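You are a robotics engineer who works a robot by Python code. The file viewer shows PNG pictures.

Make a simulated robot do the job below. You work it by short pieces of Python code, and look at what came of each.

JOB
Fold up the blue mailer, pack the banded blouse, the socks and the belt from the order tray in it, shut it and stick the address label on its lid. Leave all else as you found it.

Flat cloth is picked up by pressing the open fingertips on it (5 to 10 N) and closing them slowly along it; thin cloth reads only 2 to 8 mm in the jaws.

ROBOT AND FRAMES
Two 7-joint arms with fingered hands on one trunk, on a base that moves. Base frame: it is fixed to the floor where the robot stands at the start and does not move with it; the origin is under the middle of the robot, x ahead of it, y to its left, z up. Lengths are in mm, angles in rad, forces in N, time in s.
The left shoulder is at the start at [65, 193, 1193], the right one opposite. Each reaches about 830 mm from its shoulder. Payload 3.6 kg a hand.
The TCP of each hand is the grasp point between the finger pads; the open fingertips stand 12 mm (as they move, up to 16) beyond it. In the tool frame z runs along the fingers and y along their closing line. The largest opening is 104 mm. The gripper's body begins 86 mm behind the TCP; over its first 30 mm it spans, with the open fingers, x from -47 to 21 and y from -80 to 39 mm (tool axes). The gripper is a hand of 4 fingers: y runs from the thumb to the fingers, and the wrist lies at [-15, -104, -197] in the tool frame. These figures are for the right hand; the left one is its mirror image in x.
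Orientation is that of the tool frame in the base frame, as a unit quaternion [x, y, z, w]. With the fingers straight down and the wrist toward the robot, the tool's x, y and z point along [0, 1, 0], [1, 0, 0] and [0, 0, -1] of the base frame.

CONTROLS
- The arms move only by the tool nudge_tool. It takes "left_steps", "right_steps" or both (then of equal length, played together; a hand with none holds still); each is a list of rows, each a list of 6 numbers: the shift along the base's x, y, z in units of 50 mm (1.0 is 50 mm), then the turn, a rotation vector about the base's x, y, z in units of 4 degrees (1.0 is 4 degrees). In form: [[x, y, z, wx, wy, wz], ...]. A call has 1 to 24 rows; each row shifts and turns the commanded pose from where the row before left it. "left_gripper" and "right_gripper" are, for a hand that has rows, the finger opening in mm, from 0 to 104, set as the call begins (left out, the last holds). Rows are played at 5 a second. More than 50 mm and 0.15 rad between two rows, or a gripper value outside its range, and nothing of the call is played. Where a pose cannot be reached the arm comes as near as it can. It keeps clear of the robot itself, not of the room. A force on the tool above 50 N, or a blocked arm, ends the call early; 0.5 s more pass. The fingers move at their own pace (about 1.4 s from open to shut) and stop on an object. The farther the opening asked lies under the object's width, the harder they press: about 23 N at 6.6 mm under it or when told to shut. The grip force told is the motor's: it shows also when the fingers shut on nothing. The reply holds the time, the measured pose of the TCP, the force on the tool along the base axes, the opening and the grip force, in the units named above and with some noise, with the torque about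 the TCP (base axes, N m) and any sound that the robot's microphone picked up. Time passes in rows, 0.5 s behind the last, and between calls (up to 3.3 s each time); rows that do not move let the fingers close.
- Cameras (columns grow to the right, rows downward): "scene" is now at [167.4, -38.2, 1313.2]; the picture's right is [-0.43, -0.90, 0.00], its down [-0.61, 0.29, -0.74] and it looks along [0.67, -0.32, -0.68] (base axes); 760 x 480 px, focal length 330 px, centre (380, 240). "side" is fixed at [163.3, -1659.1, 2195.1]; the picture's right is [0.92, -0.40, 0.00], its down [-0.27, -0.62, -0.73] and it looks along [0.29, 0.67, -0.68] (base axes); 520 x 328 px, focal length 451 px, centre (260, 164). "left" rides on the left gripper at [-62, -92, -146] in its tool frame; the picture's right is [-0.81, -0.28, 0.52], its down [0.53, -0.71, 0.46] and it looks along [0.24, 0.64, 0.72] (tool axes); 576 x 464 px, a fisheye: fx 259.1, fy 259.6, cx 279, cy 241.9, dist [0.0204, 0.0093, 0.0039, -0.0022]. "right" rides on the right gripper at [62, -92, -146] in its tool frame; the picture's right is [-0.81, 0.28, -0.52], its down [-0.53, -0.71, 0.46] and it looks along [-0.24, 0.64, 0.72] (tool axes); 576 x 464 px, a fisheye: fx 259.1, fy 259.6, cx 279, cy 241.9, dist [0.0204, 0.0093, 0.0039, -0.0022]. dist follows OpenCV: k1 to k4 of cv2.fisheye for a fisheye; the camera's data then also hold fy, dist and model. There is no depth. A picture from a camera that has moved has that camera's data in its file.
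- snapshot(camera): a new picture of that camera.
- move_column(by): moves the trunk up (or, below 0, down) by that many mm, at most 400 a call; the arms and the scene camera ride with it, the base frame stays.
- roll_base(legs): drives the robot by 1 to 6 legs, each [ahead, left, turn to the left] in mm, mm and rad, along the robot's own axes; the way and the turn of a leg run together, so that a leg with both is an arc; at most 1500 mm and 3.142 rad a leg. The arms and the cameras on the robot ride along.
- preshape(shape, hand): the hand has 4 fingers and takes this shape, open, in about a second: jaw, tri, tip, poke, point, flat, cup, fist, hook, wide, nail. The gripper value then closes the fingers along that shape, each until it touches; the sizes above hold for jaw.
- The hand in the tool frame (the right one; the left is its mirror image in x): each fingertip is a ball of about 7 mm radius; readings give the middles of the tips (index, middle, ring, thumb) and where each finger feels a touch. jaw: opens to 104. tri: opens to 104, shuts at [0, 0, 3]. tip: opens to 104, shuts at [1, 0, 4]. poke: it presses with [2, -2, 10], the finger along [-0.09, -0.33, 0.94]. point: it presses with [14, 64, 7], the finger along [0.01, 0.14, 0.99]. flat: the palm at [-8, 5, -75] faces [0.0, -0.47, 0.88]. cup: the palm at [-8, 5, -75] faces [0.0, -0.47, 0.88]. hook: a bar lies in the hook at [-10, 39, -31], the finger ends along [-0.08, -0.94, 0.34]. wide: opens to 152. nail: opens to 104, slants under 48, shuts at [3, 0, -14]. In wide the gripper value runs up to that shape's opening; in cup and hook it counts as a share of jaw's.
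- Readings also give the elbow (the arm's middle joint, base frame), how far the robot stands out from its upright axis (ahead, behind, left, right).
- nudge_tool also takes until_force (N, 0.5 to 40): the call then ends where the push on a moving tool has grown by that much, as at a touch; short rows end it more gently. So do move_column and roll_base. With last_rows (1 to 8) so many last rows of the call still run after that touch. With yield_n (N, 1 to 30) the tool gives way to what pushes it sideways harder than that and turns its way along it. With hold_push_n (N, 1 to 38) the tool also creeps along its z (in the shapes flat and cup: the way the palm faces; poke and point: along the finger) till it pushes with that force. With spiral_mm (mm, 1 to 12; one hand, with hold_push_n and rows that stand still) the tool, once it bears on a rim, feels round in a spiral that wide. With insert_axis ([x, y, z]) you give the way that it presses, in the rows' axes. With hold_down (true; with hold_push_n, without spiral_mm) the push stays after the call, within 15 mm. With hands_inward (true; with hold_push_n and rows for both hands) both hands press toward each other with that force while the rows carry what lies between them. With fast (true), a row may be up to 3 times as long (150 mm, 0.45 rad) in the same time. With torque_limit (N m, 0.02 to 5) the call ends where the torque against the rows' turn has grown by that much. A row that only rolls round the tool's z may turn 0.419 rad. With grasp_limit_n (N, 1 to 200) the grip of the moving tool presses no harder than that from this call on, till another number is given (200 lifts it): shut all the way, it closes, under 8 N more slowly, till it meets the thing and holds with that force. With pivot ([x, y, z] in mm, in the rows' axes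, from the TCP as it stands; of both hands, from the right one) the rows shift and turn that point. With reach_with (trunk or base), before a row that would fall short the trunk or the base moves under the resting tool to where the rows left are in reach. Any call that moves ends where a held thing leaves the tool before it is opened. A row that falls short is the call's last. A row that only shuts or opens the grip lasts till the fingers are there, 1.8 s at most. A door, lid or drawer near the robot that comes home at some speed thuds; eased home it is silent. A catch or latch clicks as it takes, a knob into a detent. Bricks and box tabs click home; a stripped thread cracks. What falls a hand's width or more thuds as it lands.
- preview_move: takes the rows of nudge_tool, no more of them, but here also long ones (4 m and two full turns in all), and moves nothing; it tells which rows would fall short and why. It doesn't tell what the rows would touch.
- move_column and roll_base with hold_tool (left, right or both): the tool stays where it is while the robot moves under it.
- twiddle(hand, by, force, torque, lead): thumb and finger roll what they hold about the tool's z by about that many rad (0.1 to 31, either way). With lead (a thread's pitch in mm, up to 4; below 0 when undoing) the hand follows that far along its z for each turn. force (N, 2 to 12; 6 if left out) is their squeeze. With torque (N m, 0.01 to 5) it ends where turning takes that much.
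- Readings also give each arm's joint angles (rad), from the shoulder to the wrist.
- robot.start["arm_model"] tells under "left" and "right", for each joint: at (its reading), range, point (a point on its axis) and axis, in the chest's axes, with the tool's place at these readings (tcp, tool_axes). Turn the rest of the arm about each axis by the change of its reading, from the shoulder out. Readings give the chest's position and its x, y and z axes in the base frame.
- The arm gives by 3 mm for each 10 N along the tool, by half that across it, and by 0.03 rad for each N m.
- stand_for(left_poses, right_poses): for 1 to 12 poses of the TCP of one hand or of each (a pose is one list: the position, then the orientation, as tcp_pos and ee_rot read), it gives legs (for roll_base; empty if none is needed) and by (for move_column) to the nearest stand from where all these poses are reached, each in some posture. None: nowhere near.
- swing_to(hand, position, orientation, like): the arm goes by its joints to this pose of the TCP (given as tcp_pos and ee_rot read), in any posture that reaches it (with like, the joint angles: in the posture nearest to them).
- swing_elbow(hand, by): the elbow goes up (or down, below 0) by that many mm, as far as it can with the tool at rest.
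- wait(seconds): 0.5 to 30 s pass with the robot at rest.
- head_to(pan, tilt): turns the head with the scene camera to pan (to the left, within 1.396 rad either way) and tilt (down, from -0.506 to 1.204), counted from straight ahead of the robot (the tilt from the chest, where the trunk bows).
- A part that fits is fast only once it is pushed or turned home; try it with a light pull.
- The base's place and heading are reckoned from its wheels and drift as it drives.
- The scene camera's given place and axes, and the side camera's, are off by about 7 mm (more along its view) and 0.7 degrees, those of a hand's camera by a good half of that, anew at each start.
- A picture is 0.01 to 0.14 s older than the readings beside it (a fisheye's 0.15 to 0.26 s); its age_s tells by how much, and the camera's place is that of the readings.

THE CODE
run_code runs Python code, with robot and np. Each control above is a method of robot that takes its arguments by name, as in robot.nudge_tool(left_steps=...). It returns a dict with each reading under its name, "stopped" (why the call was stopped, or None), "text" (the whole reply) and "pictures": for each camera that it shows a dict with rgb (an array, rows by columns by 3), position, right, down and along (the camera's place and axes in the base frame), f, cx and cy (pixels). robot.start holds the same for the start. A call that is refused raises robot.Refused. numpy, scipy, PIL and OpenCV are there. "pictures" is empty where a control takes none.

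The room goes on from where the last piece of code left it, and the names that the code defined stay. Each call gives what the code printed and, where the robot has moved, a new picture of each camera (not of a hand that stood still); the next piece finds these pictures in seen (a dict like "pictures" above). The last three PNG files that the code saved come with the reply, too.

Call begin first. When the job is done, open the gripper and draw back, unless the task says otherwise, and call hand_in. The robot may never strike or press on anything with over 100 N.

Request:
begin()

```text
The code runs in /workdir/runs/start0.
clock: 0.0
left_tcp_pos: [581.3, -11.0, 1058.8]
left_ee_rot: [0.707, 0.707, 0.001, 0.0]
left_wrist_force: [-0.5, 0.0, 0.5]
left_torque: [0.01, 0.04, -0.03]
left_grip_width: 103.7
left_grip_force: 0.1
left_shape: jaw
left_fingertips: [[-5.5, 57.6, 2.5], [11.0, 59.1, 4.7], [27.8, 59.9, -0.7], [-0.4, -59.0, 2.1]]
left_joint angles: [1.623, 0.122, -0.813, 1.611, 0.475, -1.878, 0.864]
left_elbow: [358.0, 209.6, 1089.4]
right_tcp_pos: [251.5, -622.6, 1056.8]
right_ee_rot: [0.707, 0.707, 0.0, 0.0]
right_wrist_force: [-0.3, -0.4, -0.1]
right_torque: [-0.03, -0.01, 0.01]
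right_grip_width: 103.6
right_grip_force: 0.1
right_shape: jaw
right_fingertips: [[6.0, 58.2, 3.4], [-10.6, 59.1, 4.2], [-27.8, 59.3, 0.5], [-0.5, -58.6, 2.1]]
right_joint angles: [1.319, 2.264, -1.253, 1.62, -0.642, 0.831, 2.262]
right_elbow: [-64.6, -450.6, 1314.2]
trunk travel left (down, up): [-425.0, 111.0]
robot x, y, heading: [0.8, -1.2, 0.001]
stands out: [658.0, 260.0, 278.0, 692.0]
chest position: [47.7, -0.1, 1201.1]
chest axes: [[0.8989, 0.0, -0.4382], [0.0, 1.0, 0.0], [0.4382, 0.0, 0.8989]]
head pan, tilt: [-0.442, 0.742]
at 0 s; pictures: scene, right, left, side
```

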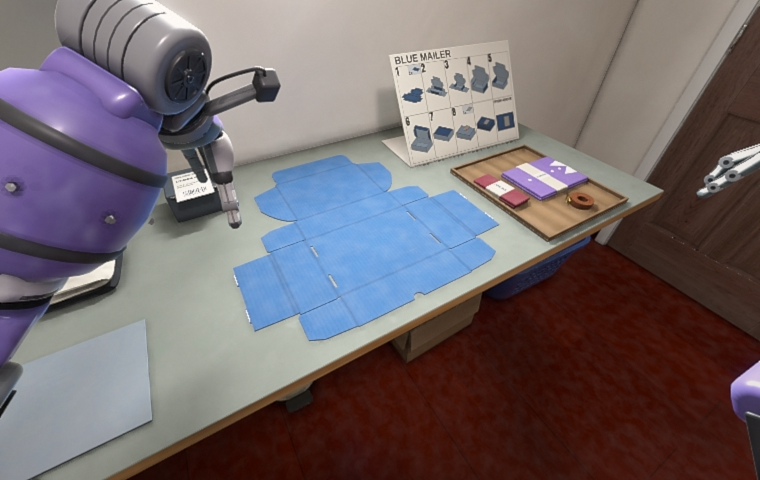

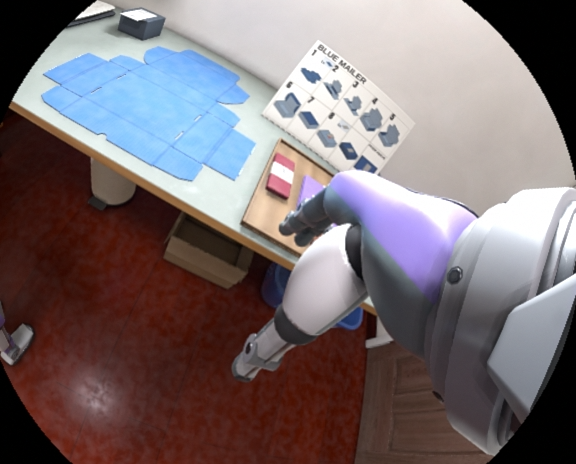

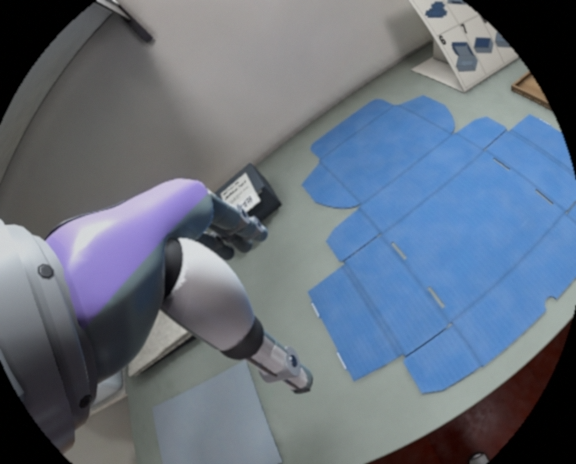

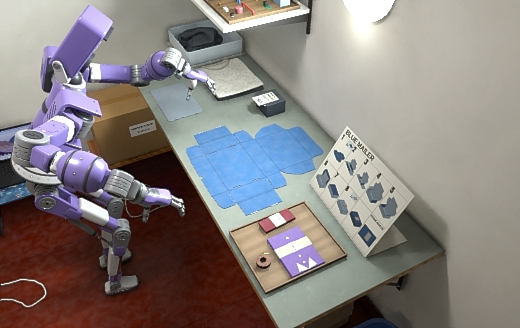

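```python
import numpy as np, cv2
from PIL import Image
st=robot.start
print(st.keys())
for k,p in st['pictures'].items():
    print(k,{a:(b if a!='rgb' else b.shape) for a,b in p.items()})
print(st['arm_model'])
def crop(p,box,name,s=4):
    im=Image.fromarray(p['rgb']).crop(box)
    im=im.resize((int(im.width*s),int(im.height*s)),Image.LANCZOS); im.save(name)
crop(st['pictures']['scene'],(370,30,540,180),'a.png',6)
crop(st['pictures']['scene'],(210,130,520,360),'b.png',4)
crop(st['pictures']['side'],(130,60,460,328),'c.png',4)
```

```text
dict_keys(['stopped', 'text', 'clock', 'left_tcp_pos', 'left_ee_rot', 'left_wrist_force', 'left_torque', 'left_grip_width', 'left_grip_force', 'left_shape', 'left_fingertips', 'left_joint angles', 'left_elbow', 'right_tcp_pos', 'right_ee_rot', 'right_wrist_force', 'right_torque', 'right_grip_width', 'right_grip_force', 'right_shape', 'right_fingertips', 'right_joint angles', 'right_elbow', 'trunk travel left (down, up)', 'robot x, y, heading', 'stands out', 'chest position', 'chest axes', 'head pan, tilt', 'pictures', 'arm_model'])
scene {'position': array([ 167.4,  -38.2, 1313.2]), 'right': array([-0.4271, -0.9042,  0.    ]), 'down': array([-0.6103,  0.2883, -0.7378]), 'along': array([ 0.6672, -0.3151, -0.675 ]), 'f': 330.3, 'cx': 380.0, 'cy': 240.0, 'age_s': 0.094, 'rgb': (480, 760, 3)}
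right {'position': array([ 159.6, -561.2, 1202.7]), 'right': array([ 0.2752, -0.8111,  0.5162]), 'down': array([-0.7136, -0.5321, -0.4555]), 'along': array([ 0.6441, -0.243 , -0.7253]), 'f': 259.1, 'cx': 279.0, 'cy': 241.9, 'fy': 259.6, 'dist': array([ 0.0204,  0.0093,  0.0039, -0.0022]), 'model': 'fisheye', 'age_s': 0.18, 'rgb': (464, 576, 3)}
left {'position': array([ 488.9,  -73.8, 1204.6]), 'right': array([-0.2743, -0.8107, -0.5172]), 'down': array([-0.7139,  0.532 , -0.4553]), 'along': array([ 0.6443,  0.2443, -0.7247]), 'f': 259.1, 'cx': 279.0, 'cy': 241.9, 'fy': 259.6, 'dist': array([ 0.0204,  0.0093,  0.0039, -0.0022]), 'model': 'fisheye', 'age_s': 0.231, 'rgb': (464, 576, 3)}
side {'position': array([  163.3, -1659.1,  2195.1]), 'right': array([ 0.9172, -0.3983,  0.    ]), 'down': array([-0.2713, -0.6246, -0.7323]), 'along': array([ 0.2917,  0.6717, -0.681 ]), 'f': 450.6, 'cx': 260.0, 'cy': 164.0, 'age_s': 0.1, 'rgb': (328, 520, 3)}
{'left': {'at': [1.62403, 0.12252, -0.81263, 1.61129, 0.47543, -1.87797, 0.86429], 'range': [[-1.15192, 2.96706], [-0.40143, 2.56563], [-2.56563, 2.56563], [0.03491, 2.51327], [-2.86234, 2.86234], [-2.00713, 2.00713], [-3.00197, 3.00197]], 'point': [[20.0, 124.6, 0.0], [20.0, 192.6, 0.0], [112.8, 204.0, 4.9], [330.7, 209.7, 36.6], [360.8, 145.6, 102.4], [363.1, 3.7, 237.3], [412.1, 3.7, 212.3]], 'axis': [[0.0, -1.0, 0.0], [-0.0531, 0.0, 0.9986], [-0.9911, -0.1223, -0.0527], [0.1226, -0.6825, -0.7206], [-0.0119, 0.725, -0.6887], [-0.3454, -0.6493, -0.6776], [-0.8909, -0.0001, 0.4542]], 'slides': [False, False, False, False, False, False, False], 'tcp': [543.4, -11.3, 105.8], 'tool_axes': [[-0.0002, 1.0, 0.0], [0.8989, 0.0001, 0.4382], [0.4382, 0.0001, -0.8989]]}, 'right': {'at': [1.32034, 2.26387, -1.25315, 1.61932, -0.64263, 0.83113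, 2.26264], 'range': [[-1.15192, 2.96706], [-0.40143, 2.56563], [-2.56563, 2.56563], [0.03491, 2.51327], [-2.86234, 2.86234], [-2.00713, 2.00713], [-3.00197, 3.00197]], 'point': [[20.0, -124.6, 0.0], [20.0, -192.6, 0.0], [-37.9, -264.6, 14.8], [-150.2, -450.3, 52.9], [-92.1, -526.0, 68.2], [67.4, -637.5, 90.5], [116.4, -637.5, 65.5]], 'axis': [[0.0, -1.0, 0.0], [-0.2479, 0.0, -0.9688], [-0.6189, -0.7693, 0.1583], [0.0026, 0.1996, 0.9799], [0.8145, -0.5689, 0.1137], [0.3498, 0.6379, 0.6861], [0.8909, -0.0001, -0.4542]], 'slides': [False, False, False, False, False, False, False], 'tcp': [247.8, -622.5, -41.1], 'tool_axes': [[0.0001, 1.0, 0.0], [0.8989, 0.0, 0.4382], [0.4382, -0.0001, -0.8989]]}}
at 0 s; pictures: a.png, b.png, c.png
```

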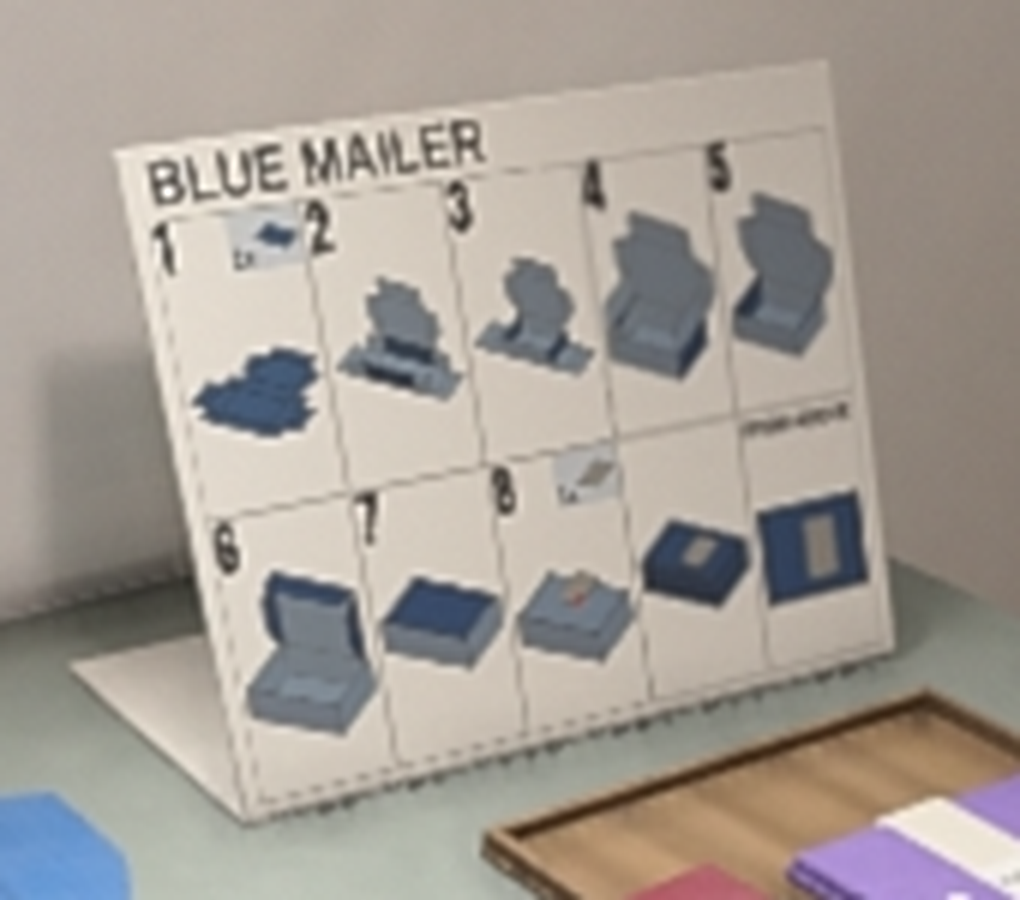

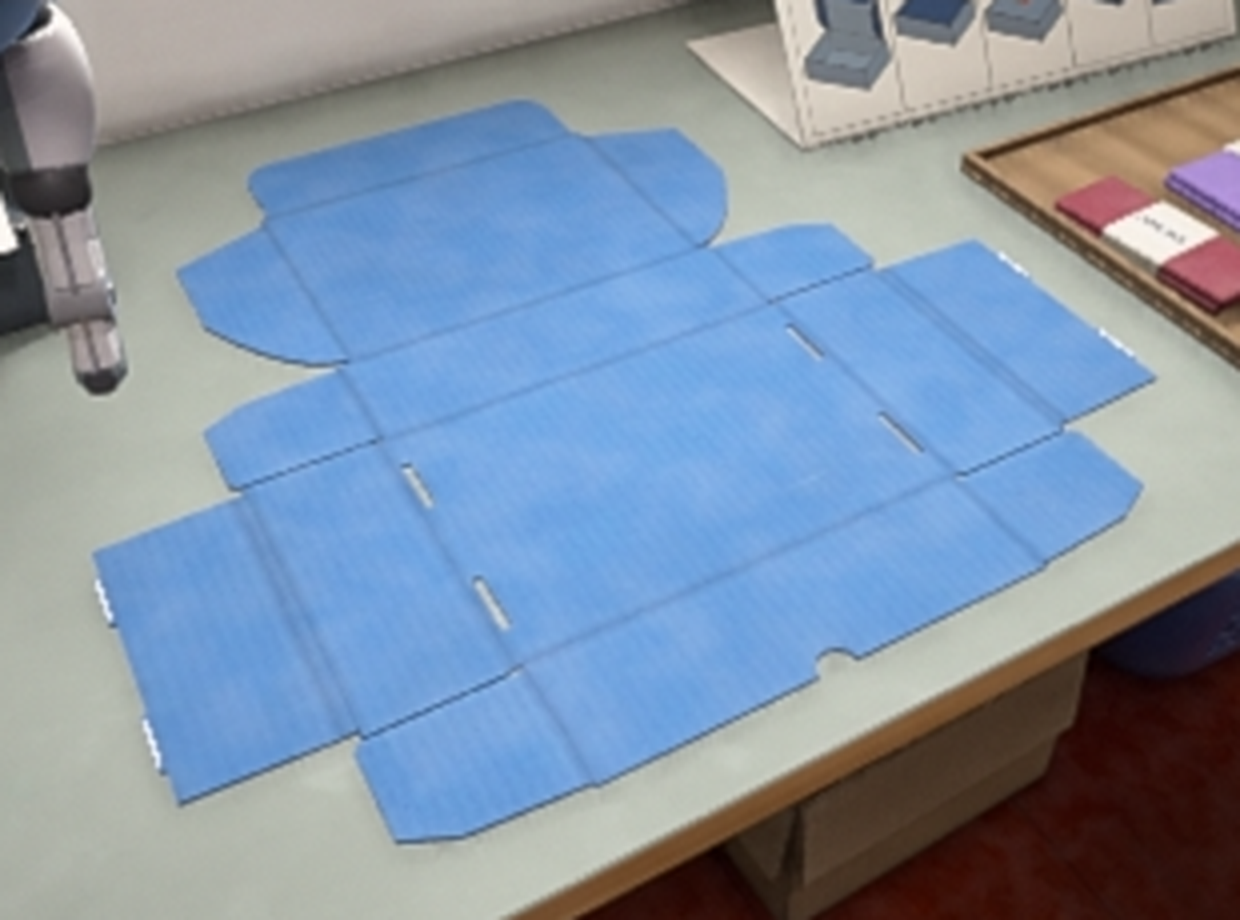

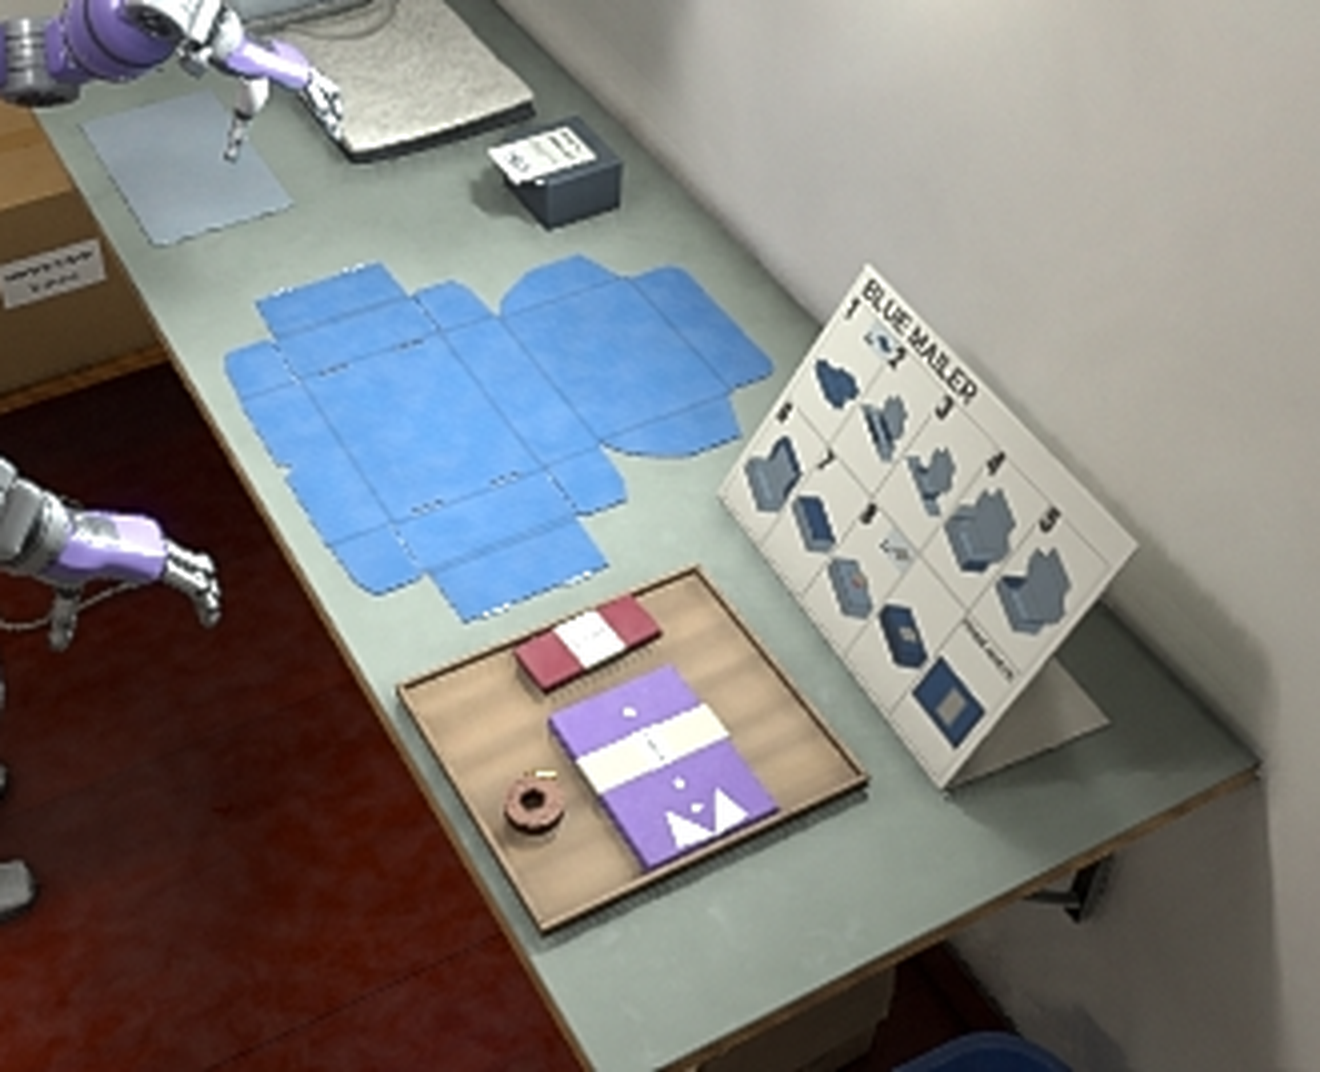

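```python
from scipy.spatial.transform import Rotation as Rot
from PIL import ImageDraw
np.set_printoptions(precision=1,suppress=True,linewidth=160)
def ray(p,u,v):
    if p.get('model')=='fisheye':
        K=np.array([[p['f'],0,p['cx']],[0,p['fy'],p['cy']],[0,0,1.]])
        xd=(u-p['cx'])/p['f']; yd=(v-p['cy'])/p['fy']; td=np.hypot(xd,yd); k=p['dist']; t=td
        for i in range(20):
            f=t*(1+k[0]*t**2+k[1]*t**4+k[2]*t**6+k[3]*t**8)-td
            t-=f/(1+3*k[0]*t**2+5*k[1]*t**4+7*k[2]*t**6+9*k[3]*t**8)
        s=np.sin(t)/max(td,1e-9); d=np.array([xd*s,yd*s,np.cos(t)])
    else:
        d=np.array([(u-p['cx'])/p['f'],(v-p['cy'])/p['f'],1.])
    w=d[0]*np.array(p['right'])+d[1]*np.array(p['down'])+d[2]*np.array(p['along'])
    return np.array(p['position'],float),w/np.linalg.norm(w)
def proj(p,X):
    X=np.atleast_2d(np.array(X,float))-np.array(p['position'])
    x=X@np.array(p['right']);y=X@np.array(p['down']);z=X@np.array(p['along'])
    if p.get('model')=='fisheye':
        r=np.hypot(x,y);t=np.arctan2(r,z);k=p['dist']
        td=t*(1+k[0]*t**2+k[1]*t**4+k[2]*t**6+k[3]*t**8)
        return np.c_[p['cx']+p['f']*td*x/np.maximum(r,1e-9),p['cy']+p['fy']*td*y/np.maximum(r,1e-9)]
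    return np.c_[p['cx']+p['f']*x/z,p['cy']+p['f']*y/z]
def onz(p,u,v,z):
    o,d=ray(p,u,v); return o+d*(z-o[2])/d[2]
def tri(obs):
    A=np.zeros((3,3));b=np.zeros(3)
    rs=[ray(*o) for o in obs]
    for o,d in rs:
        M=np.eye(3)-np.outer(d,d);A+=M;b+=M@o
    X=np.linalg.solve(A,b)
    return X,[round(float(np.linalg.norm(np.cross(X-o,d))),1) for o,d in rs]
P=st['pictures']
sc=lambda u,v:(P['scene'],210+u/4,130+v/4)
sd=lambda u,v:(P['side'],130+u/4,60+v/4)
print(tri([sc(180,803),sd(256,302),(P['left'],354,380)]))
print(tri([sc(94,553),sd(382,263),(P['left'],309,292)]))
print(tri([sc(1155,378),sd(468,622),(P['right'],234,180)]))
print(tri([sc(975,240),sd(608,567),(P['right'],256,144)]))
print(tri([sc(178,272),sd(582,254),(P['left'],303,185)]))
def ortho(p,z,x0,x1,y0,y1,s=1.0,name=None,grid=50):
    # picture: up = +x, left = +y
    xs=np.arange(x1,x0,-1/s);ys=np.arange(y1,y0,-1/s)
    Y,X=np.meshgrid(ys,xs)
    uv=proj(p,np.c_[X.ravel(),Y.ravel(),np.full(X.size,z)]).astype(np.float32)
    im=cv2.remap(p['rgb'],uv[:,0].reshape(X.shape)-0.5*(p.get('model')!='fisheye'),uv[:,1].reshape(X.shape)-0.5*(p.get('model')!='fisheye'),cv2.INTER_CUBIC)
    im=Image.fromarray(im);d=ImageDraw.Draw(im,'RGBA')
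    if grid:
        for x in range(int(np.ceil(x0/grid))*grid,int(x1),grid):
            d.line([(0,(x1-x)*s),(im.width,(x1-x)*s)],fill=(255,255,0,70));d.text((2,(x1-x)*s),str(x),fill=(255,0,0,255))
        for y in range(int(np.ceil(y0/grid))*grid,int(y1),grid):
            d.line([((y1-y)*s,0),((y1-y)*s,im.height)],fill=(255,255,0,70));d.text(((y1-y)*s+2,2),str(y),fill=(255,0,0,255))
    if name: im.save(name)
    return im
```

```text
(array([539. ,  22.7, 813.1]), [4.1, 6.3, 9.0])
(array([710.1,  38.2, 807.8]), [5.7, 3.5, 7.2])
(array([ 589. , -547.1,  810.4]), [3.6, 3.4, 4.0])
(array([ 752.8, -535.1,  811.3]), [4.1, 5.5, 2.5])
(array([949.2, -45.6, 808.3]), [3.4, 2.6, 1.4])
at 0 s; pictures: none, as the robot has not moved
```

```python
ortho(P['scene'],810,400,1150,-1050,350,1.0,'a.png')
ortho(P['side'],810,400,1150,-1050,350,1.0,'b.png')
ortho(P['left'],810,400,1150,-700,350,1.2,'c.png')
```

```text
at 0 s; pictures: a.png, b.png, c.png
```

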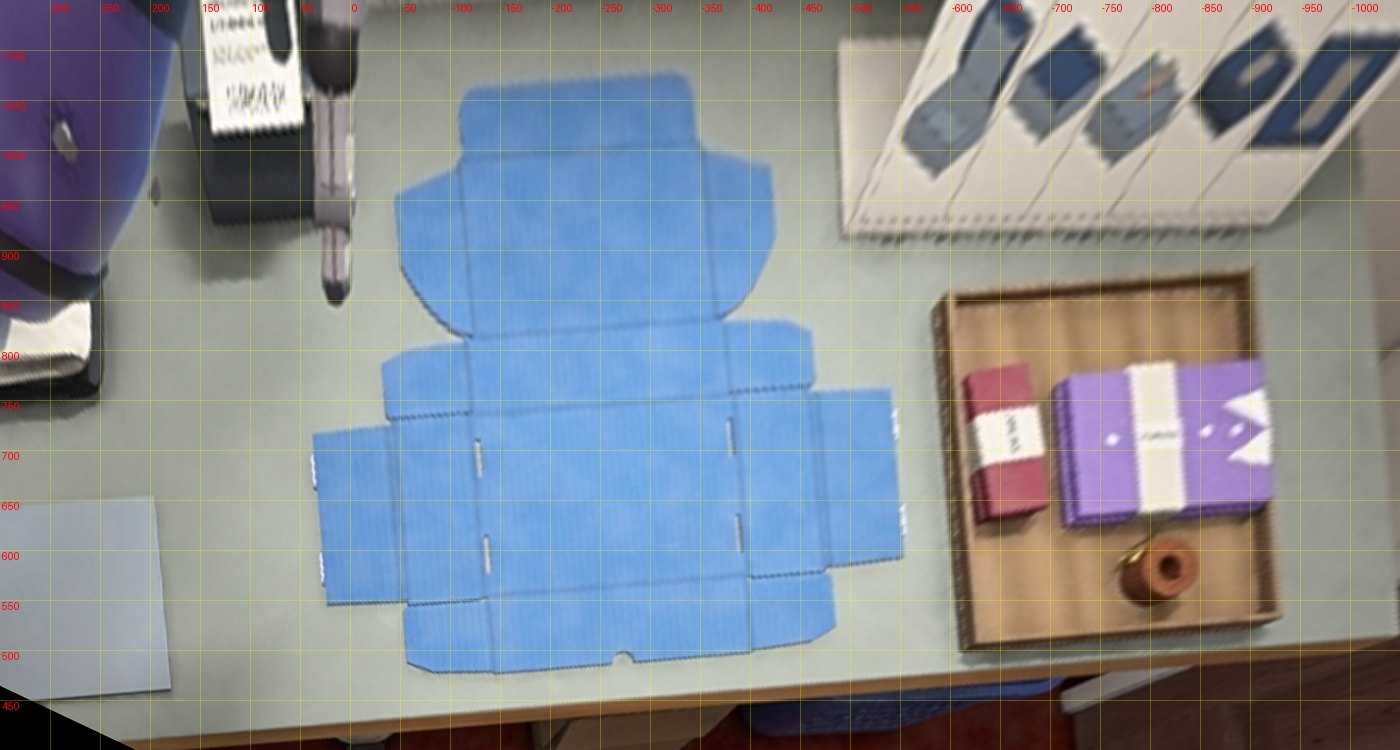

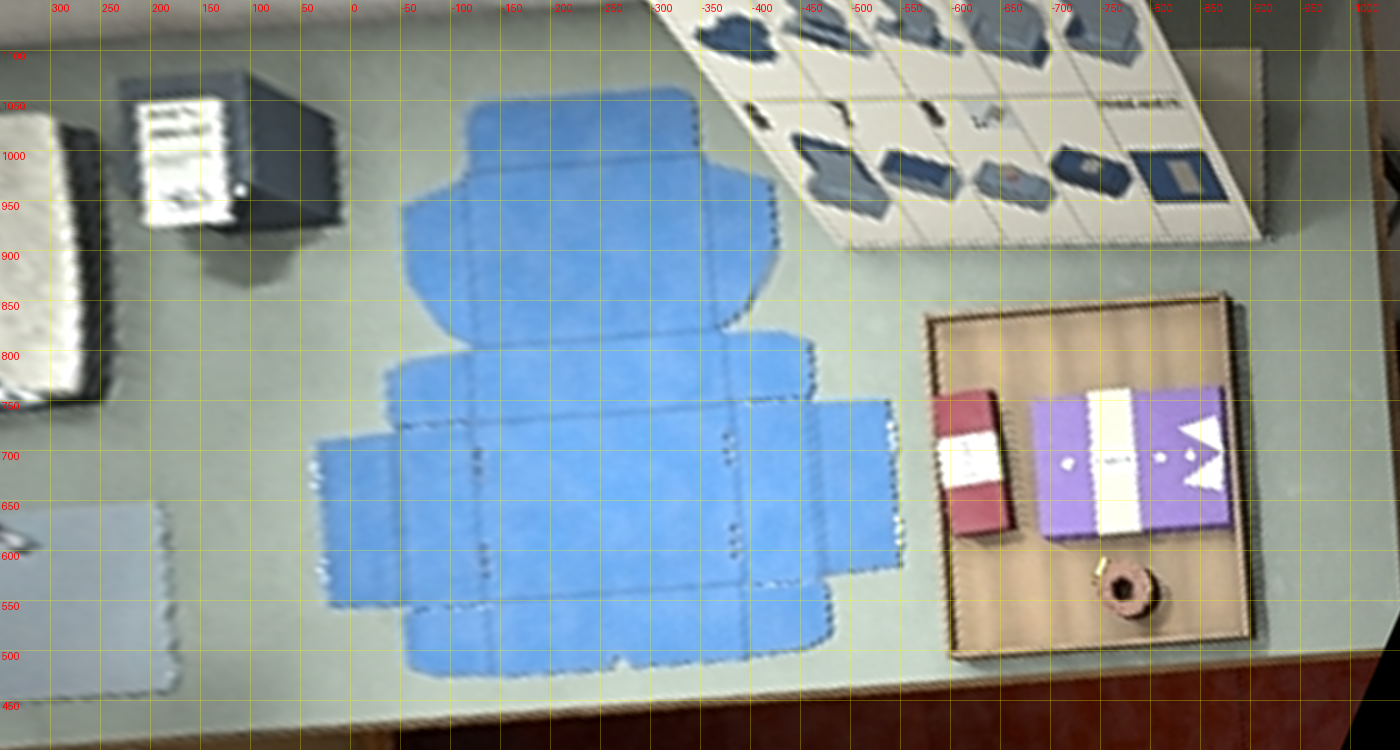

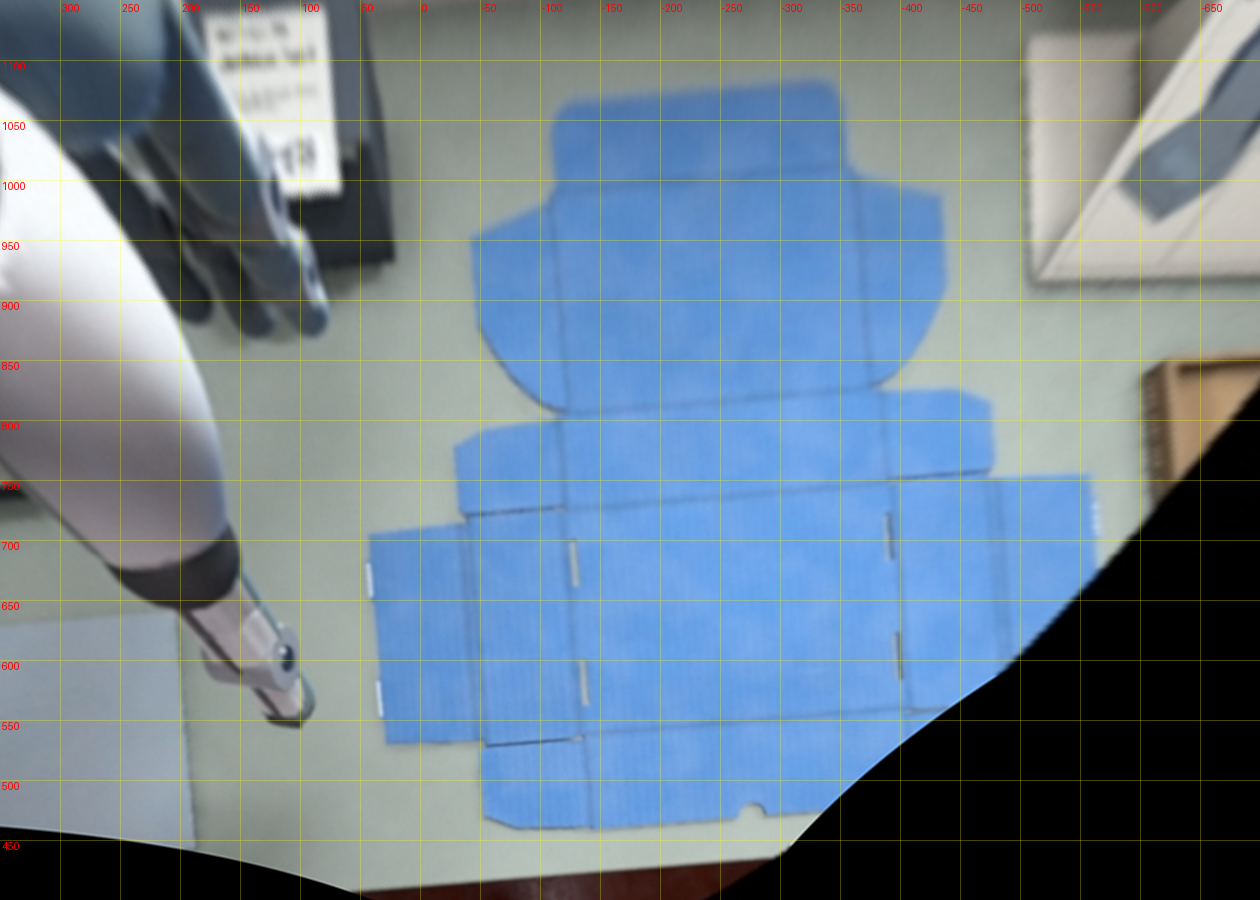

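```python
R0=np.array([[0,1,0],[1,0,0],[0,0,-1.]]).T   # columns: tool axes in base
last=st
def upd(r,show=True):
    global last
    last=r
    if show: brief(r)
    return r
def brief(r=None,hands=('left','right')):
    r=r or last
    s='t=%.1f stop=%s'%(r['clock'],r['stopped'])
    for h in hands:
        s+='\n %s p=%s F=%s T=%s w=%.1f gf=%.1f'%(h[0],np.array(r[h+'_tcp_pos']),np.array(r[h+'_wrist_force']),r[h+'_torque'],r[h+'_grip_width'],r[h+'_grip_force'])
    known=set(k.split(':')[0] for k in st['text'].split('\n'))
    for l in r['text'].split('\n'):
        if l.split(':')[0] not in known and not l.startswith('at '): s+='\n  * '+l
    print(s)
def pose(h,r=None):
    r=r or last
    return np.array(r[h+'_tcp_pos'],float),Rot.from_quat(r[h+'_ee_rot']).as_matrix()
AM=st['arm_model']
def fk(h,q,chestp=None,chestR=None):
    m=AM[h];R=np.eye(3);t=np.zeros(3);pts=[]
    for i in range(7):
        a=np.array(m['axis'][i]);p=np.array(m['point'][i])
        pts.append(R@p+t)
        Ri=Rot.from_rotvec(a/np.linalg.norm(a)*(q[i]-m['at'][i])).as_matrix()
        t=t+R@(p-Ri@p);R=R@Ri
    P_=R@np.array(m['tcp'])+t;Rt=R@np.array(m['tool_axes']).T
    cp=np.array(last['chest position']) if chestp is None else chestp
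    cR=np.array(last['chest axes']).T if chestR is None else chestR
    return cp+cR@P_,cR@Rt,np.array([cp+cR@x for x in pts])
for h in('left','right'):
    print(fk(h,st[h+'_joint angles']))
print(st['text'])
```

```text
(array([ 582.3,  -11.6, 1057.5]), array([[ 0.,  1., -0.],
       [ 1., -0.,  0.],
       [ 0., -0., -1.]]), array([[  65.7,  124.5, 1192.3],
       [  65.7,  192.5, 1192.3],
       [ 151.2,  203.9, 1156. ],
       [ 360.9,  209.4, 1088.8],
       [ 416.8,  145.3, 1134.6],
       [ 478.1,    3.3, 1254.8],
       [ 511.1,    3.4, 1210.8]]))
(array([ 252.4, -622.3, 1055.4]), array([[-0.,  1., -0.],
       [ 1.,  0.,  0.],
       [ 0., -0., -1.]]), array([[  65.7, -124.7, 1192.3],
       [  65.7, -192.7, 1192.3],
       [  20.2, -264.7, 1231.1],
       [ -64. , -450.4, 1314.7],
       [  -5. , -526. , 1302.9],
       [ 148.1, -637.4, 1252.8],
       [ 181.2, -637.4, 1208.8]]))
clock: 0.0
left_tcp_pos: [581.3, -11.0, 1058.8]
left_ee_rot: [0.707, 0.707, 0.001, 0.0]
left_wrist_force: [-0.5, 0.0, 0.5]
left_torque: [0.01, 0.04, -0.03]
left_grip_width: 103.7
left_grip_force: 0.1
left_shape: jaw
left_fingertips: [[-5.5, 57.6, 2.5], [11.0, 59.1, 4.7], [27.8, 59.9, -0.7], [-0.4, -59.0, 2.1]]
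left_joint angles: [1.623, 0.122, -0.813, 1.611, 0.475, -1.878, 0.864]
left_elbow: [358.0, 209.6, 1089.4]
right_tcp_pos: [251.5, -622.6, 1056.8]
right_ee_rot: [0.707, 0.707, 0.0, 0.0]
right_wrist_force: [-0.3, -0.4, -0.1]
right_torque: [-0.03, -0.01, 0.01]
right_grip_width: 103.6
right_grip_force: 0.1
right_shape: jaw
right_fingertips: [[6.0, 58.2, 3.4], [-10.6, 59.1, 4.2], [-27.8, 59.3, 0.5], [-0.5, -58.6, 2.1]]
right_joint angles: [1.319, 2.264, -1.253, 1.62, -0.642, 0.831, 2.262]
right_elbow: [-64.6, -450.6, 1314.2]
trunk travel left (down, up): [-425.0, 111.0]
robot x, y, heading: [0.8, -1.2, 0.001]
stands out: [658.0, 260.0, 278.0, 692.0]
chest position: [47.7, -0.1, 1201.1]
chest axes: [[0.8989, 0.0, -0.4382], [0.0, 1.0, 0.0], [0.4382, 0.0, 0.8989]]
head pan, tilt: [-0.442, 0.742]
at 0 s; pictures: none, as the robot has not moved
```

```python
def interp_rows(p0,R0_,p1,R1_,step=30,astep=0.1,n=None):
    dp=np.array(p1,float)-p0; rv=Rot.from_matrix(R1_@R0_.T).as_rotvec()
    if n is None: n=max(1,int(np.ceil(max(np.linalg.norm(dp)/step,np.linalg.norm(rv)/astep))))
    return [list(np.r_[dp/n/50,np.degrees(rv)/n/4]) for i in range(n)]
def Rz(a): return Rot.from_euler('z',a,degrees=True).as_matrix()
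def Ry(a): return Rot.from_euler('y',a,degrees=True).as_matrix()
def Rx(a): return Rot.from_euler('x',a,degrees=True).as_matrix()
def quat(R): return list(Rot.from_matrix(R).as_quat())
pl,Rl=pose('left');pr,Rr=pose('right')
rl=interp_rows(pl,Rl,[450,220,1060],R0,n=14);rr=interp_rows(pr,Rr,[450,-220,1060],R0,n=14)
print(robot.preview_move(left_steps=rl,right_steps=rr)['text'])
r=upd(robot.nudge_tool(left_steps=rl,right_steps=rr))
print(r['text'])
```

```text
right hand would fall short: row 9, 10, 11, 12, 13, 14 (row 9: joint 2, 7 at its end (1 is at the shoulder); short by 23.0 mm and 0.017 rad; another posture of the arm reaches the last pose; with reach_with the robot looks for a place from which the rows are in reach)
left fingertips at the last pose, as now bent (base frame): [[508.0, 214.0, 1057.0], [509.0, 231.0, 1056.0], [510.0, 248.0, 1060.0], [391.0, 220.0, 1059.0]]
right fingertips at the last pose, as now bent (base frame): [[508.0, -213.0, 1056.0], [509.0, -230.0, 1055.0], [509.0, -247.0, 1059.0], [391.0, -219.0, 1057.0]]
t=2.3 stop=None
 l p=[ 497.3  136.3 1060.6] F=[-0.4  0.4 -0.1] T=[0.01, -0.05, -0.01] w=103.7 gf=0.1
 r p=[ 367.2 -386.8 1060.1] F=[ 0.4 -0.1  0.9] T=[-0.02, 0.01, 0.03] w=103.6 gf=0.0
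  * right hand out of reach, approached as far as the arm can: row 9 (row 9: joint 2, 7 at its end (1 is at the shoulder); short by 28.0 mm and 0.0 rad)
  * left joints allow a turn about the tool's z of: [3.84, -2.269]
  * right joints allow a turn about the tool's z of: [0.0, -1.92]
clock: 2.3
left_tcp_pos: [497.3, 136.3, 1060.6]
left_ee_rot: [0.707, 0.707, 0.001, 0.001]
left_wrist_force: [-0.4, 0.4, -0.1]
left_torque: [0.01, -0.05, -0.01]
left_grip_width: 103.7
left_grip_force: 0.1
left_shape: jaw
left_fingertips: [[-5.5, 57.6, 2.5], [11.0, 59.1, 4.7], [27.8, 59.9, -0.7], [-0.4, -59.0, 2.1]]
left_joint angles: [1.676, 0.766, -0.92, 2.152, 0.935, -1.791, 1.079]
left_elbow: [293.8, 391.6, 1126.1]
right_tcp_pos: [367.2, -386.8, 1060.1]
right_ee_rot: [0.705, 0.709, 0.003, -0.003]
right_wrist_force: [0.4, -0.1, 0.9]
right_torque: [-0.02, 0.01, 0.03]
right_grip_width: 103.6
right_grip_force: 0.0
right_shape: jaw
right_fingertips: [[6.0, 58.2, 3.4], [-10.6, 59.1, 4.2], [-27.8, 59.3, 0.5], [-0.5, -58.6, 2.1]]
right_joint angles: [0.621, 2.566, -0.665, 2.307, -0.674, 0.147, 2.964]
right_elbow: [43.7, -376.4, 1447.4]
right hand out of reach, approached as far as the arm can: row 9 (row 9: joint 2, 7 at its end (1 is at the shoulder); short by 28.0 mm and 0.0 rad)
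left joints allow a turn about the tool's z of: [3.84, -2.269]
right joints allow a turn about the tool's z of: [0.0, -1.92]
trunk travel left (down, up): [-425.0, 111.0]
robot x, y, heading: [0.7, -1.2, 0.001]
stands out: [574.0, 260.0, 467.0, 472.0]
chest position: [47.5, -0.2, 1201.0]
chest axes: [[0.8988, 0.0, -0.4383], [0.0001, 1.0, 0.0001], [0.4383, -0.0001, 0.8988]]
head pan, tilt: [-0.442, 0.74]
at 2 s; pictures: scene, right, left, side
```

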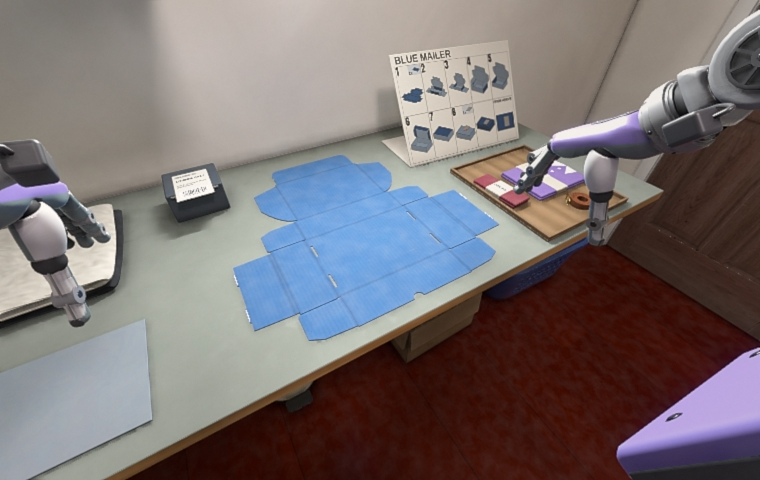

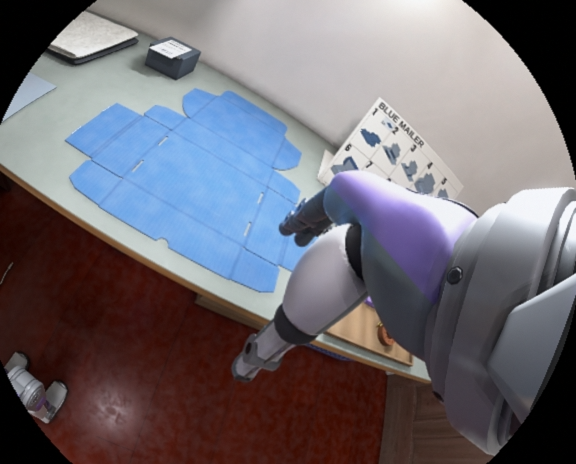

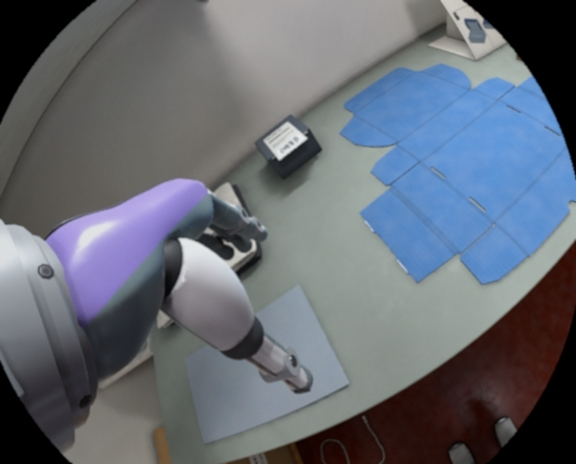

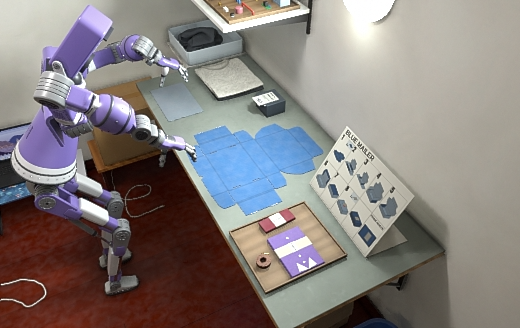

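```python
from scipy.optimize import least_squares
def ik(h,p,R,q0=None,chestp=None,chestR=None,w=3.0,qref=None):
    rg=np.array(AM[h]['range']);mid=rg.mean(1);half=(rg[:,1]-rg[:,0])/2
    q0=np.clip(np.array(last[h+'_joint angles'] if q0 is None else q0),rg[:,0]+1e-3,rg[:,1]-1e-3)
    def f(q):
        P_,R_,_=fk(h,q,chestp,chestR)
        reg=w*((q-mid)/half)**3 if qref is None else w*(q-qref)
        return np.r_[P_-p,200*Rot.from_matrix(R_@R.T).as_rotvec(),reg]
    s=least_squares(f,q0,bounds=(rg[:,0],rg[:,1]),max_nfev=60)
    e=np.linalg.norm(s.fun[:6]);m=np.min(np.minimum(s.x-rg[:,0],rg[:,1]-s.x))
    return s.x,e,m
def ik_all(h,p,R,n=14,**k):
    rg=np.array(AM[h]['range']);out=[];rs=np.random.RandomState(0)
    for i in range(n):
        q,e,m=ik(h,np.array(p,float),R,rs.uniform(rg[:,0],rg[:,1]),**k)
        if e<3 and not any(np.abs(q-o[0]).max()<0.3 for o in out): out.append((q,e,m))
    return sorted(out,key=lambda o:-o[2])
for h,s in(('left',1),('right',-1)):
  for p,R in(([480,s*100,830],R0),([480,s*150,830],Rz(-s*60)@R0),([480,s*220,1000],R0)):
    print(h,p)
    for q,e,m in ik_all(h,p,R): print('  ',np.round(q,2).tolist(),round(e,1),round(m,2),fk(h,q)[2][3])
```

```text
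left [480, 100, 830]
   [1.04, 0.64, -0.97, 2.06, 0.29, -1.48, 1.05] 0.0 0.45 [226.  358.3 980.4]
   [1.37, 0.74, -1.37, 2.06, 0.41, -1.38, 1.33] 0.0 0.45 [ 266.2  382.4 1044.7]
   [0.72, 0.34, -0.54, 2.06, 0.08, -1.56, 0.62] 0.1 0.44 [169.6 281.6 910.5]
   [1.7, 0.74, -1.77, 2.06, -2.65, 1.27, -1.56] 0.1 0.21 [ 300.1  382.4 1108.3]
   [0.53, -0.35, -0.03, 2.06, 2.83, 1.47, 3.0] 0.1 0.0 [116.1  84.5 902.5]
left [480, 150, 830]
   [1.19, 0.93, -1.01, 1.82, 1.3, -0.93, -0.36] 0.0 0.69 [ 215.   427.7 1049.3]
   [0.81, 0.59, -0.36, 1.82, 1.04, -1.36, -0.56] 0.1 0.65 [182.9 356.3 952.4]
   [0.93, 0.77, -0.61, 1.82, -1.97, 1.16, 2.69] 0.1 0.32 [194.9 396.7 993.1]
   [-0.74, 2.53, 0.39, 1.82, -2.35, -0.09, -2.29] 0.1 0.04 [ 318.8  362.5 1263.4]
   [2.31, -0.39, 2.57, 1.82, 1.98, 1.18, 0.53] 0.1 0.0 [ 354.6   87.4 1251.9]
   [2.31, 0.75, -2.57, 1.82, -1.04, 0.12, 2.57] 0.3 0.0 [ 302.7  392.3 1236.5]
   [2.31, -0.39, 2.57, 1.82, -1.16, -1.18, -2.61] 0.1 0.0 [ 354.6   87.3 1251.8]
left [480, 220, 1000]
   [-0.36, 2.11, 0.69, 2.25, -2.08, 0.95, -1.78] 0.0 0.27 [ 209.6  449.9 1297.6]
   [1.93, 1.19, -1.44, 2.25, -2.15, 1.31, -2.03] 0.0 0.27 [ 208.6  470.9 1182.1]
   [1.54, 1.13, -0.99, 2.25, 0.94, -1.46, 1.01] 0.1 0.27 [ 210.3  464.  1133.7]
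   [1.81, 1.18, -1.31, 2.25, 0.98, -1.35, 1.09] 0.0 0.27 [ 208.9  470.  1169.2]
right [480, -100, 830]
   [1.39, 0.74, -1.39, 2.06, 0.41, -1.38, 1.35] 0.1 0.45 [ 268.3 -383.2 1048.1]
   [1.04, 0.63, -0.97, 2.06, 0.29, -1.49, 1.05] 0.0 0.45 [ 225.7 -358.2  979.7]
   [0.74, 0.36, -0.56, 2.06, 0.09, -1.56, 0.65] 0.1 0.44 [ 172.4 -286.9  913.1]
   [1.71, 0.74, -1.77, 2.06, -2.65, 1.27, -1.56] 0.1 0.21 [ 300.3 -382.5 1108.4]
   [0.53, -0.35, -0.03, 2.06, 2.83, 1.47, 3.0] 0.1 0.0 [116.1 -84.3 902.7]
right [480, -150, 830]
   [1.19, 0.93, -1.01, 1.82, 1.3, -0.93, -0.36] 0.0 0.69 [ 215.1 -428.1 1049.3]
   [0.96, 0.79, -0.66, 1.83, 1.19, -1.13, -0.44] 0.0 0.69 [ 197.6 -402.8 1000.9]
   [0.8, 0.58, -0.35, 1.83, 1.04, -1.37, -0.56] 0.0 0.64 [ 182.7 -354.7  951. ]
   [0.93, 0.76, -0.61, 1.82, -1.98, 1.17, 2.68] 0.1 0.32 [ 194.7 -396.4  992.1]
   [-0.74, 2.53, 0.39, 1.83, -2.35, -0.09, -2.29] 0.1 0.04 [ 318.8 -362.9 1263.5]
   [2.31, -0.39, 2.57, 1.82, 1.98, 1.18, 0.53] 0.1 0.0 [ 354.4  -87.4 1252. ]
   [2.31, 0.74, -2.57, 1.82, -1.04, 0.12, 2.58] 0.3 0.0 [ 302.7 -392.6 1236.6]
   [2.31, -0.39, 2.57, 1.82, -1.16, -1.18, -2.61] 0.1 0.0 [ 354.4  -87.4 1252.1]
right [480, -220, 1000]
   [-0.36, 2.11, 0.69, 2.25, -2.08, 0.95, -1.78] 0.0 0.27 [ 209.8 -450.2 1297.5]
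   [1.93, 1.19, -1.44, 2.25, -2.15, 1.32, -2.02] 0.0 0.27 [ 208.8 -471.2 1182. ]
   [1.82, 1.18, -1.31, 2.25, 0.98, -1.35, 1.09] 0.0 0.27 [ 209.1 -470.3 1169.3]
   [1.39, 1.08, -0.81, 2.25, 0.91, -1.53, 0.96] 0.1 0.27 [ 211.8 -457.4 1110.1]
at 2 s; pictures: none, as the robot has not moved
```

```python
r=upd(robot.swing_to(hand='right',position=[480,-220,1050],orientation=quat(R0),like=[1.55,1.1,-1.0,2.2,0.94,-1.46,1.0]))
print(r['right_joint angles'])
pl,Rl=pose('left')
r=upd(robot.nudge_tool(left_steps=interp_rows(pl,Rl,[480,220,1050],R0)))
r=upd(robot.roll_base(legs=[[100,-290,0.07]]))
r=upd(robot.head_to(pan=0,tilt=0.75))
print(r['text'])
```

```text
t=5.6 stop=None
 l p=[ 497.6  136.1 1060.5] F=[-0.5 -0.2 -0.9] T=[-0.01, -0.01, 0.01] w=103.7 gf=0.0
 r p=[ 479.9 -219.6 1049.4] F=[-0.2 -0.1 -0.1] T=[0.02, 0.01, 0.02] w=103.6 gf=0.0
[1.62, 1.093, -0.895, 2.225, 1.059, -1.583, 0.969]
t=6.5 stop=None
 l p=[ 479.1  221.7 1049.3] F=[-1.3  0.1  0.6] T=[-0.02, -0.01, 0.02] w=103.7 gf=0.0
 r p=[ 479.8 -219.3 1049.7] F=[ 0.2 -0.2  0. ] T=[-0.02, 0.0, 0.0] w=103.6 gf=0.1
  * left joints allow a turn about the tool's z of: [3.665, -2.094]
t=9.9 stop=None
 l p=[ 572.9  -40.2 1049.7] F=[-0.5  0.7 -0.4] T=[0.0, -0.04, 0.0] w=103.7 gf=0.1
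 r p=[ 602.9 -479.  1050. ] F=[ 0.1 -0.4 -0.2] T=[-0.03, 0.0, -0.02] w=103.6 gf=0.0
t=11.2 stop=None
 l p=[ 572.7  -40.4 1049.7] F=[-0.4 -0.6  0.7] T=[0.0, 0.01, 0.01] w=103.7 gf=0.1
 r p=[ 602.8 -479.2 1050.1] F=[0.  0.2 0.6] T=[-0.02, -0.01, 0.01] w=103.6 gf=0.1
clock: 11.2
left_tcp_pos: [572.7, -40.4, 1049.7]
left_ee_rot: [0.683, 0.731, -0.001, -0.001]
left_wrist_force: [-0.4, -0.6, 0.7]
left_torque: [0.0, 0.01, 0.01]
left_grip_width: 103.7
left_grip_force: 0.1
left_shape: jaw
left_fingertips: [[-5.5, 57.6, 2.5], [11.0, 59.1, 4.7], [27.8, 59.9, -0.7], [-0.4, -59.0, 2.1]]
left_joint angles: [1.564, 1.075, -0.829, 2.227, 1.04, -1.611, 0.953]
left_elbow: [299.1, 178.1, 1134.8]
right_tcp_pos: [602.8, -479.2, 1050.1]
right_ee_rot: [0.682, 0.732, 0.0, -0.001]
right_wrist_force: [0.0, 0.2, 0.6]
right_torque: [-0.02, -0.01, 0.01]
right_grip_width: 103.6
right_grip_force: 0.1
right_shape: jaw
right_fingertips: [[6.0, 58.2, 3.4], [-10.6, 59.1, 4.2], [-27.8, 59.3, 0.5], [-0.5, -58.6, 2.1]]
right_joint angles: [1.62, 1.093, -0.894, 2.225, 1.059, -1.583, 0.97]
right_elbow: [362.6, -738.6, 1144.4]
trunk travel left (down, up): [-425.0, 111.0]
robot x, y, heading: [110.8, -297.4, 0.069]
stands out: [556.0, 260.0, 531.0, 533.0]
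chest position: [156.0, -289.6, 1201.8]
chest axes: [[0.8964, 0.0616, -0.4388], [-0.0685, 0.9976, 0.0], [0.4378, 0.0301, 0.8986]]
head pan, tilt: [-0.002, 0.752]
at 11 s; pictures: scene, right, left, side
```

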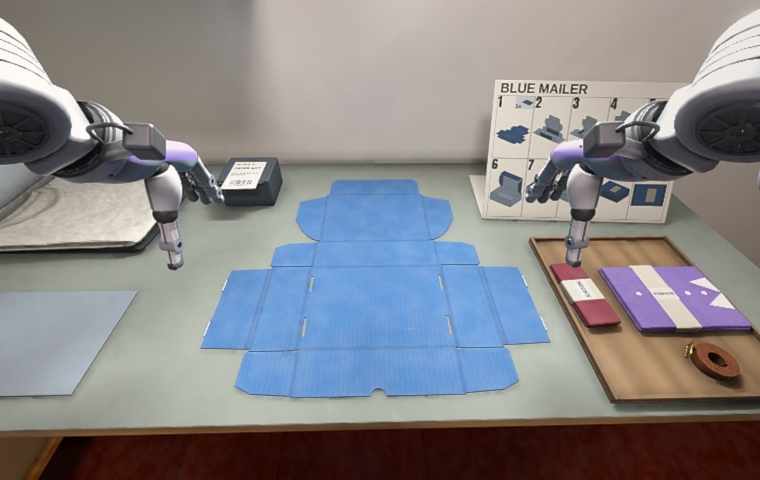

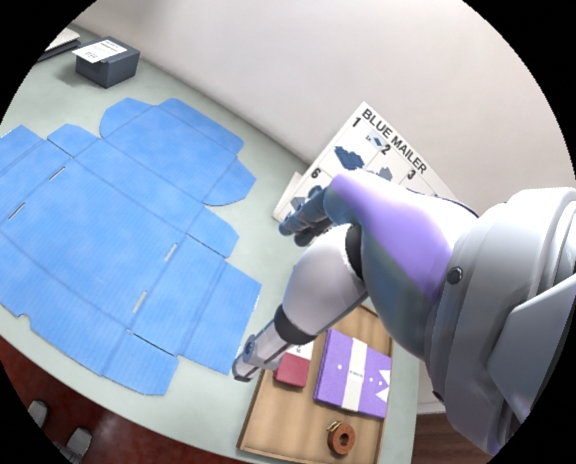

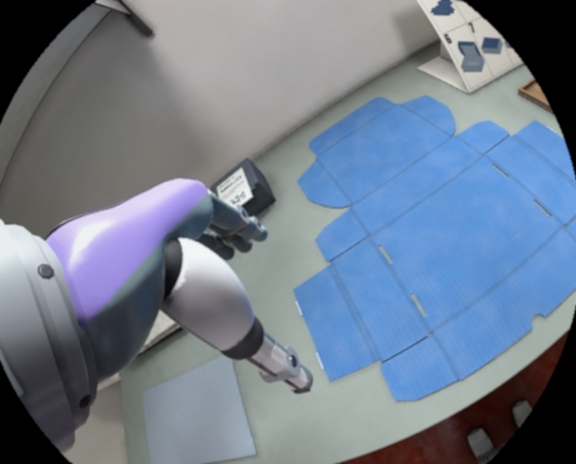

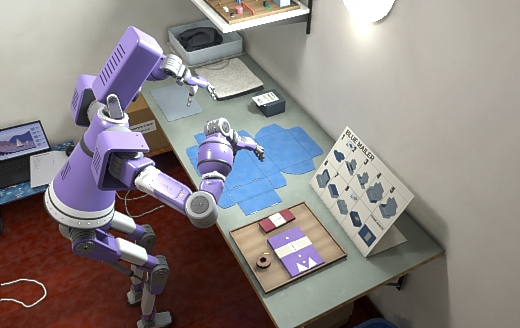

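```python
S1=dict(seen)
print(tri([(P['scene'],389,55),sd(865,265),(S1['scene'],495,80)]))
print(tri([(P['scene'],508,40),sd(1138,545)]))
print(tri([(P['scene'],411,167),sd(720,498),(S1['scene'],481,219)]))
# work frame W: rotated by TH about z, origin at OW
TH=np.degrees(0.069);OW=np.array([110.8,-297.4,0.]);RW=Rz(TH)
def toB(p): return RW@np.array(p,float)+OW
def toW(p): return RW.T@(np.array(p,float)-OW)
def camW(p):
    q=dict(p);q['position']=toW(p['position'])
    for k in('right','down','along'): q[k]=RW.T@np.array(p[k])
    return q
def poseW(h,r=None):
    p,R=pose(h,r);return toW(p),RW.T@R
def brief(r=None,hands=('left','right')):
    r=r or last
    s='t=%.1f stop=%s'%(r['clock'],r['stopped'])
    for h in hands:
        s+='\n %s pW=%s F=%s T=%s w=%.1f gf=%.1f'%(h[0],toW(r[h+'_tcp_pos']),RW.T@np.array(r[h+'_wrist_force']),r[h+'_torque'],r[h+'_grip_width'],r[h+'_grip_force'])
    known=set(k.split(':')[0] for k in st['text'].split('\n'))
    for l in r['text'].split('\n'):
        if l.split(':')[0] not in known and not l.startswith('at ') and 'joints allow' not in l: s+='\n  * '+l
    print(s)
ortho(camW(S1['scene']),815,300,1000,-700,400,1.2,'a.png')
ortho(camW(S1['right']),815,300,1000,-700,400,1.2,'b.png')
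ortho(camW(S1['left']),815,300,1000,-700,400,1.2,'c.png')
```

```text
(array([1052.8, -482.5, 1076.9]), [4.0, 5.6, 4.1])
(array([1064.1, -906.5, 1074.8]), [3.9, 3.9])
(array([ 909.5, -488.4,  808.3]), [6.0, 7.0, 6.3])
at 11 s; pictures: a.png, b.png, c.png
```

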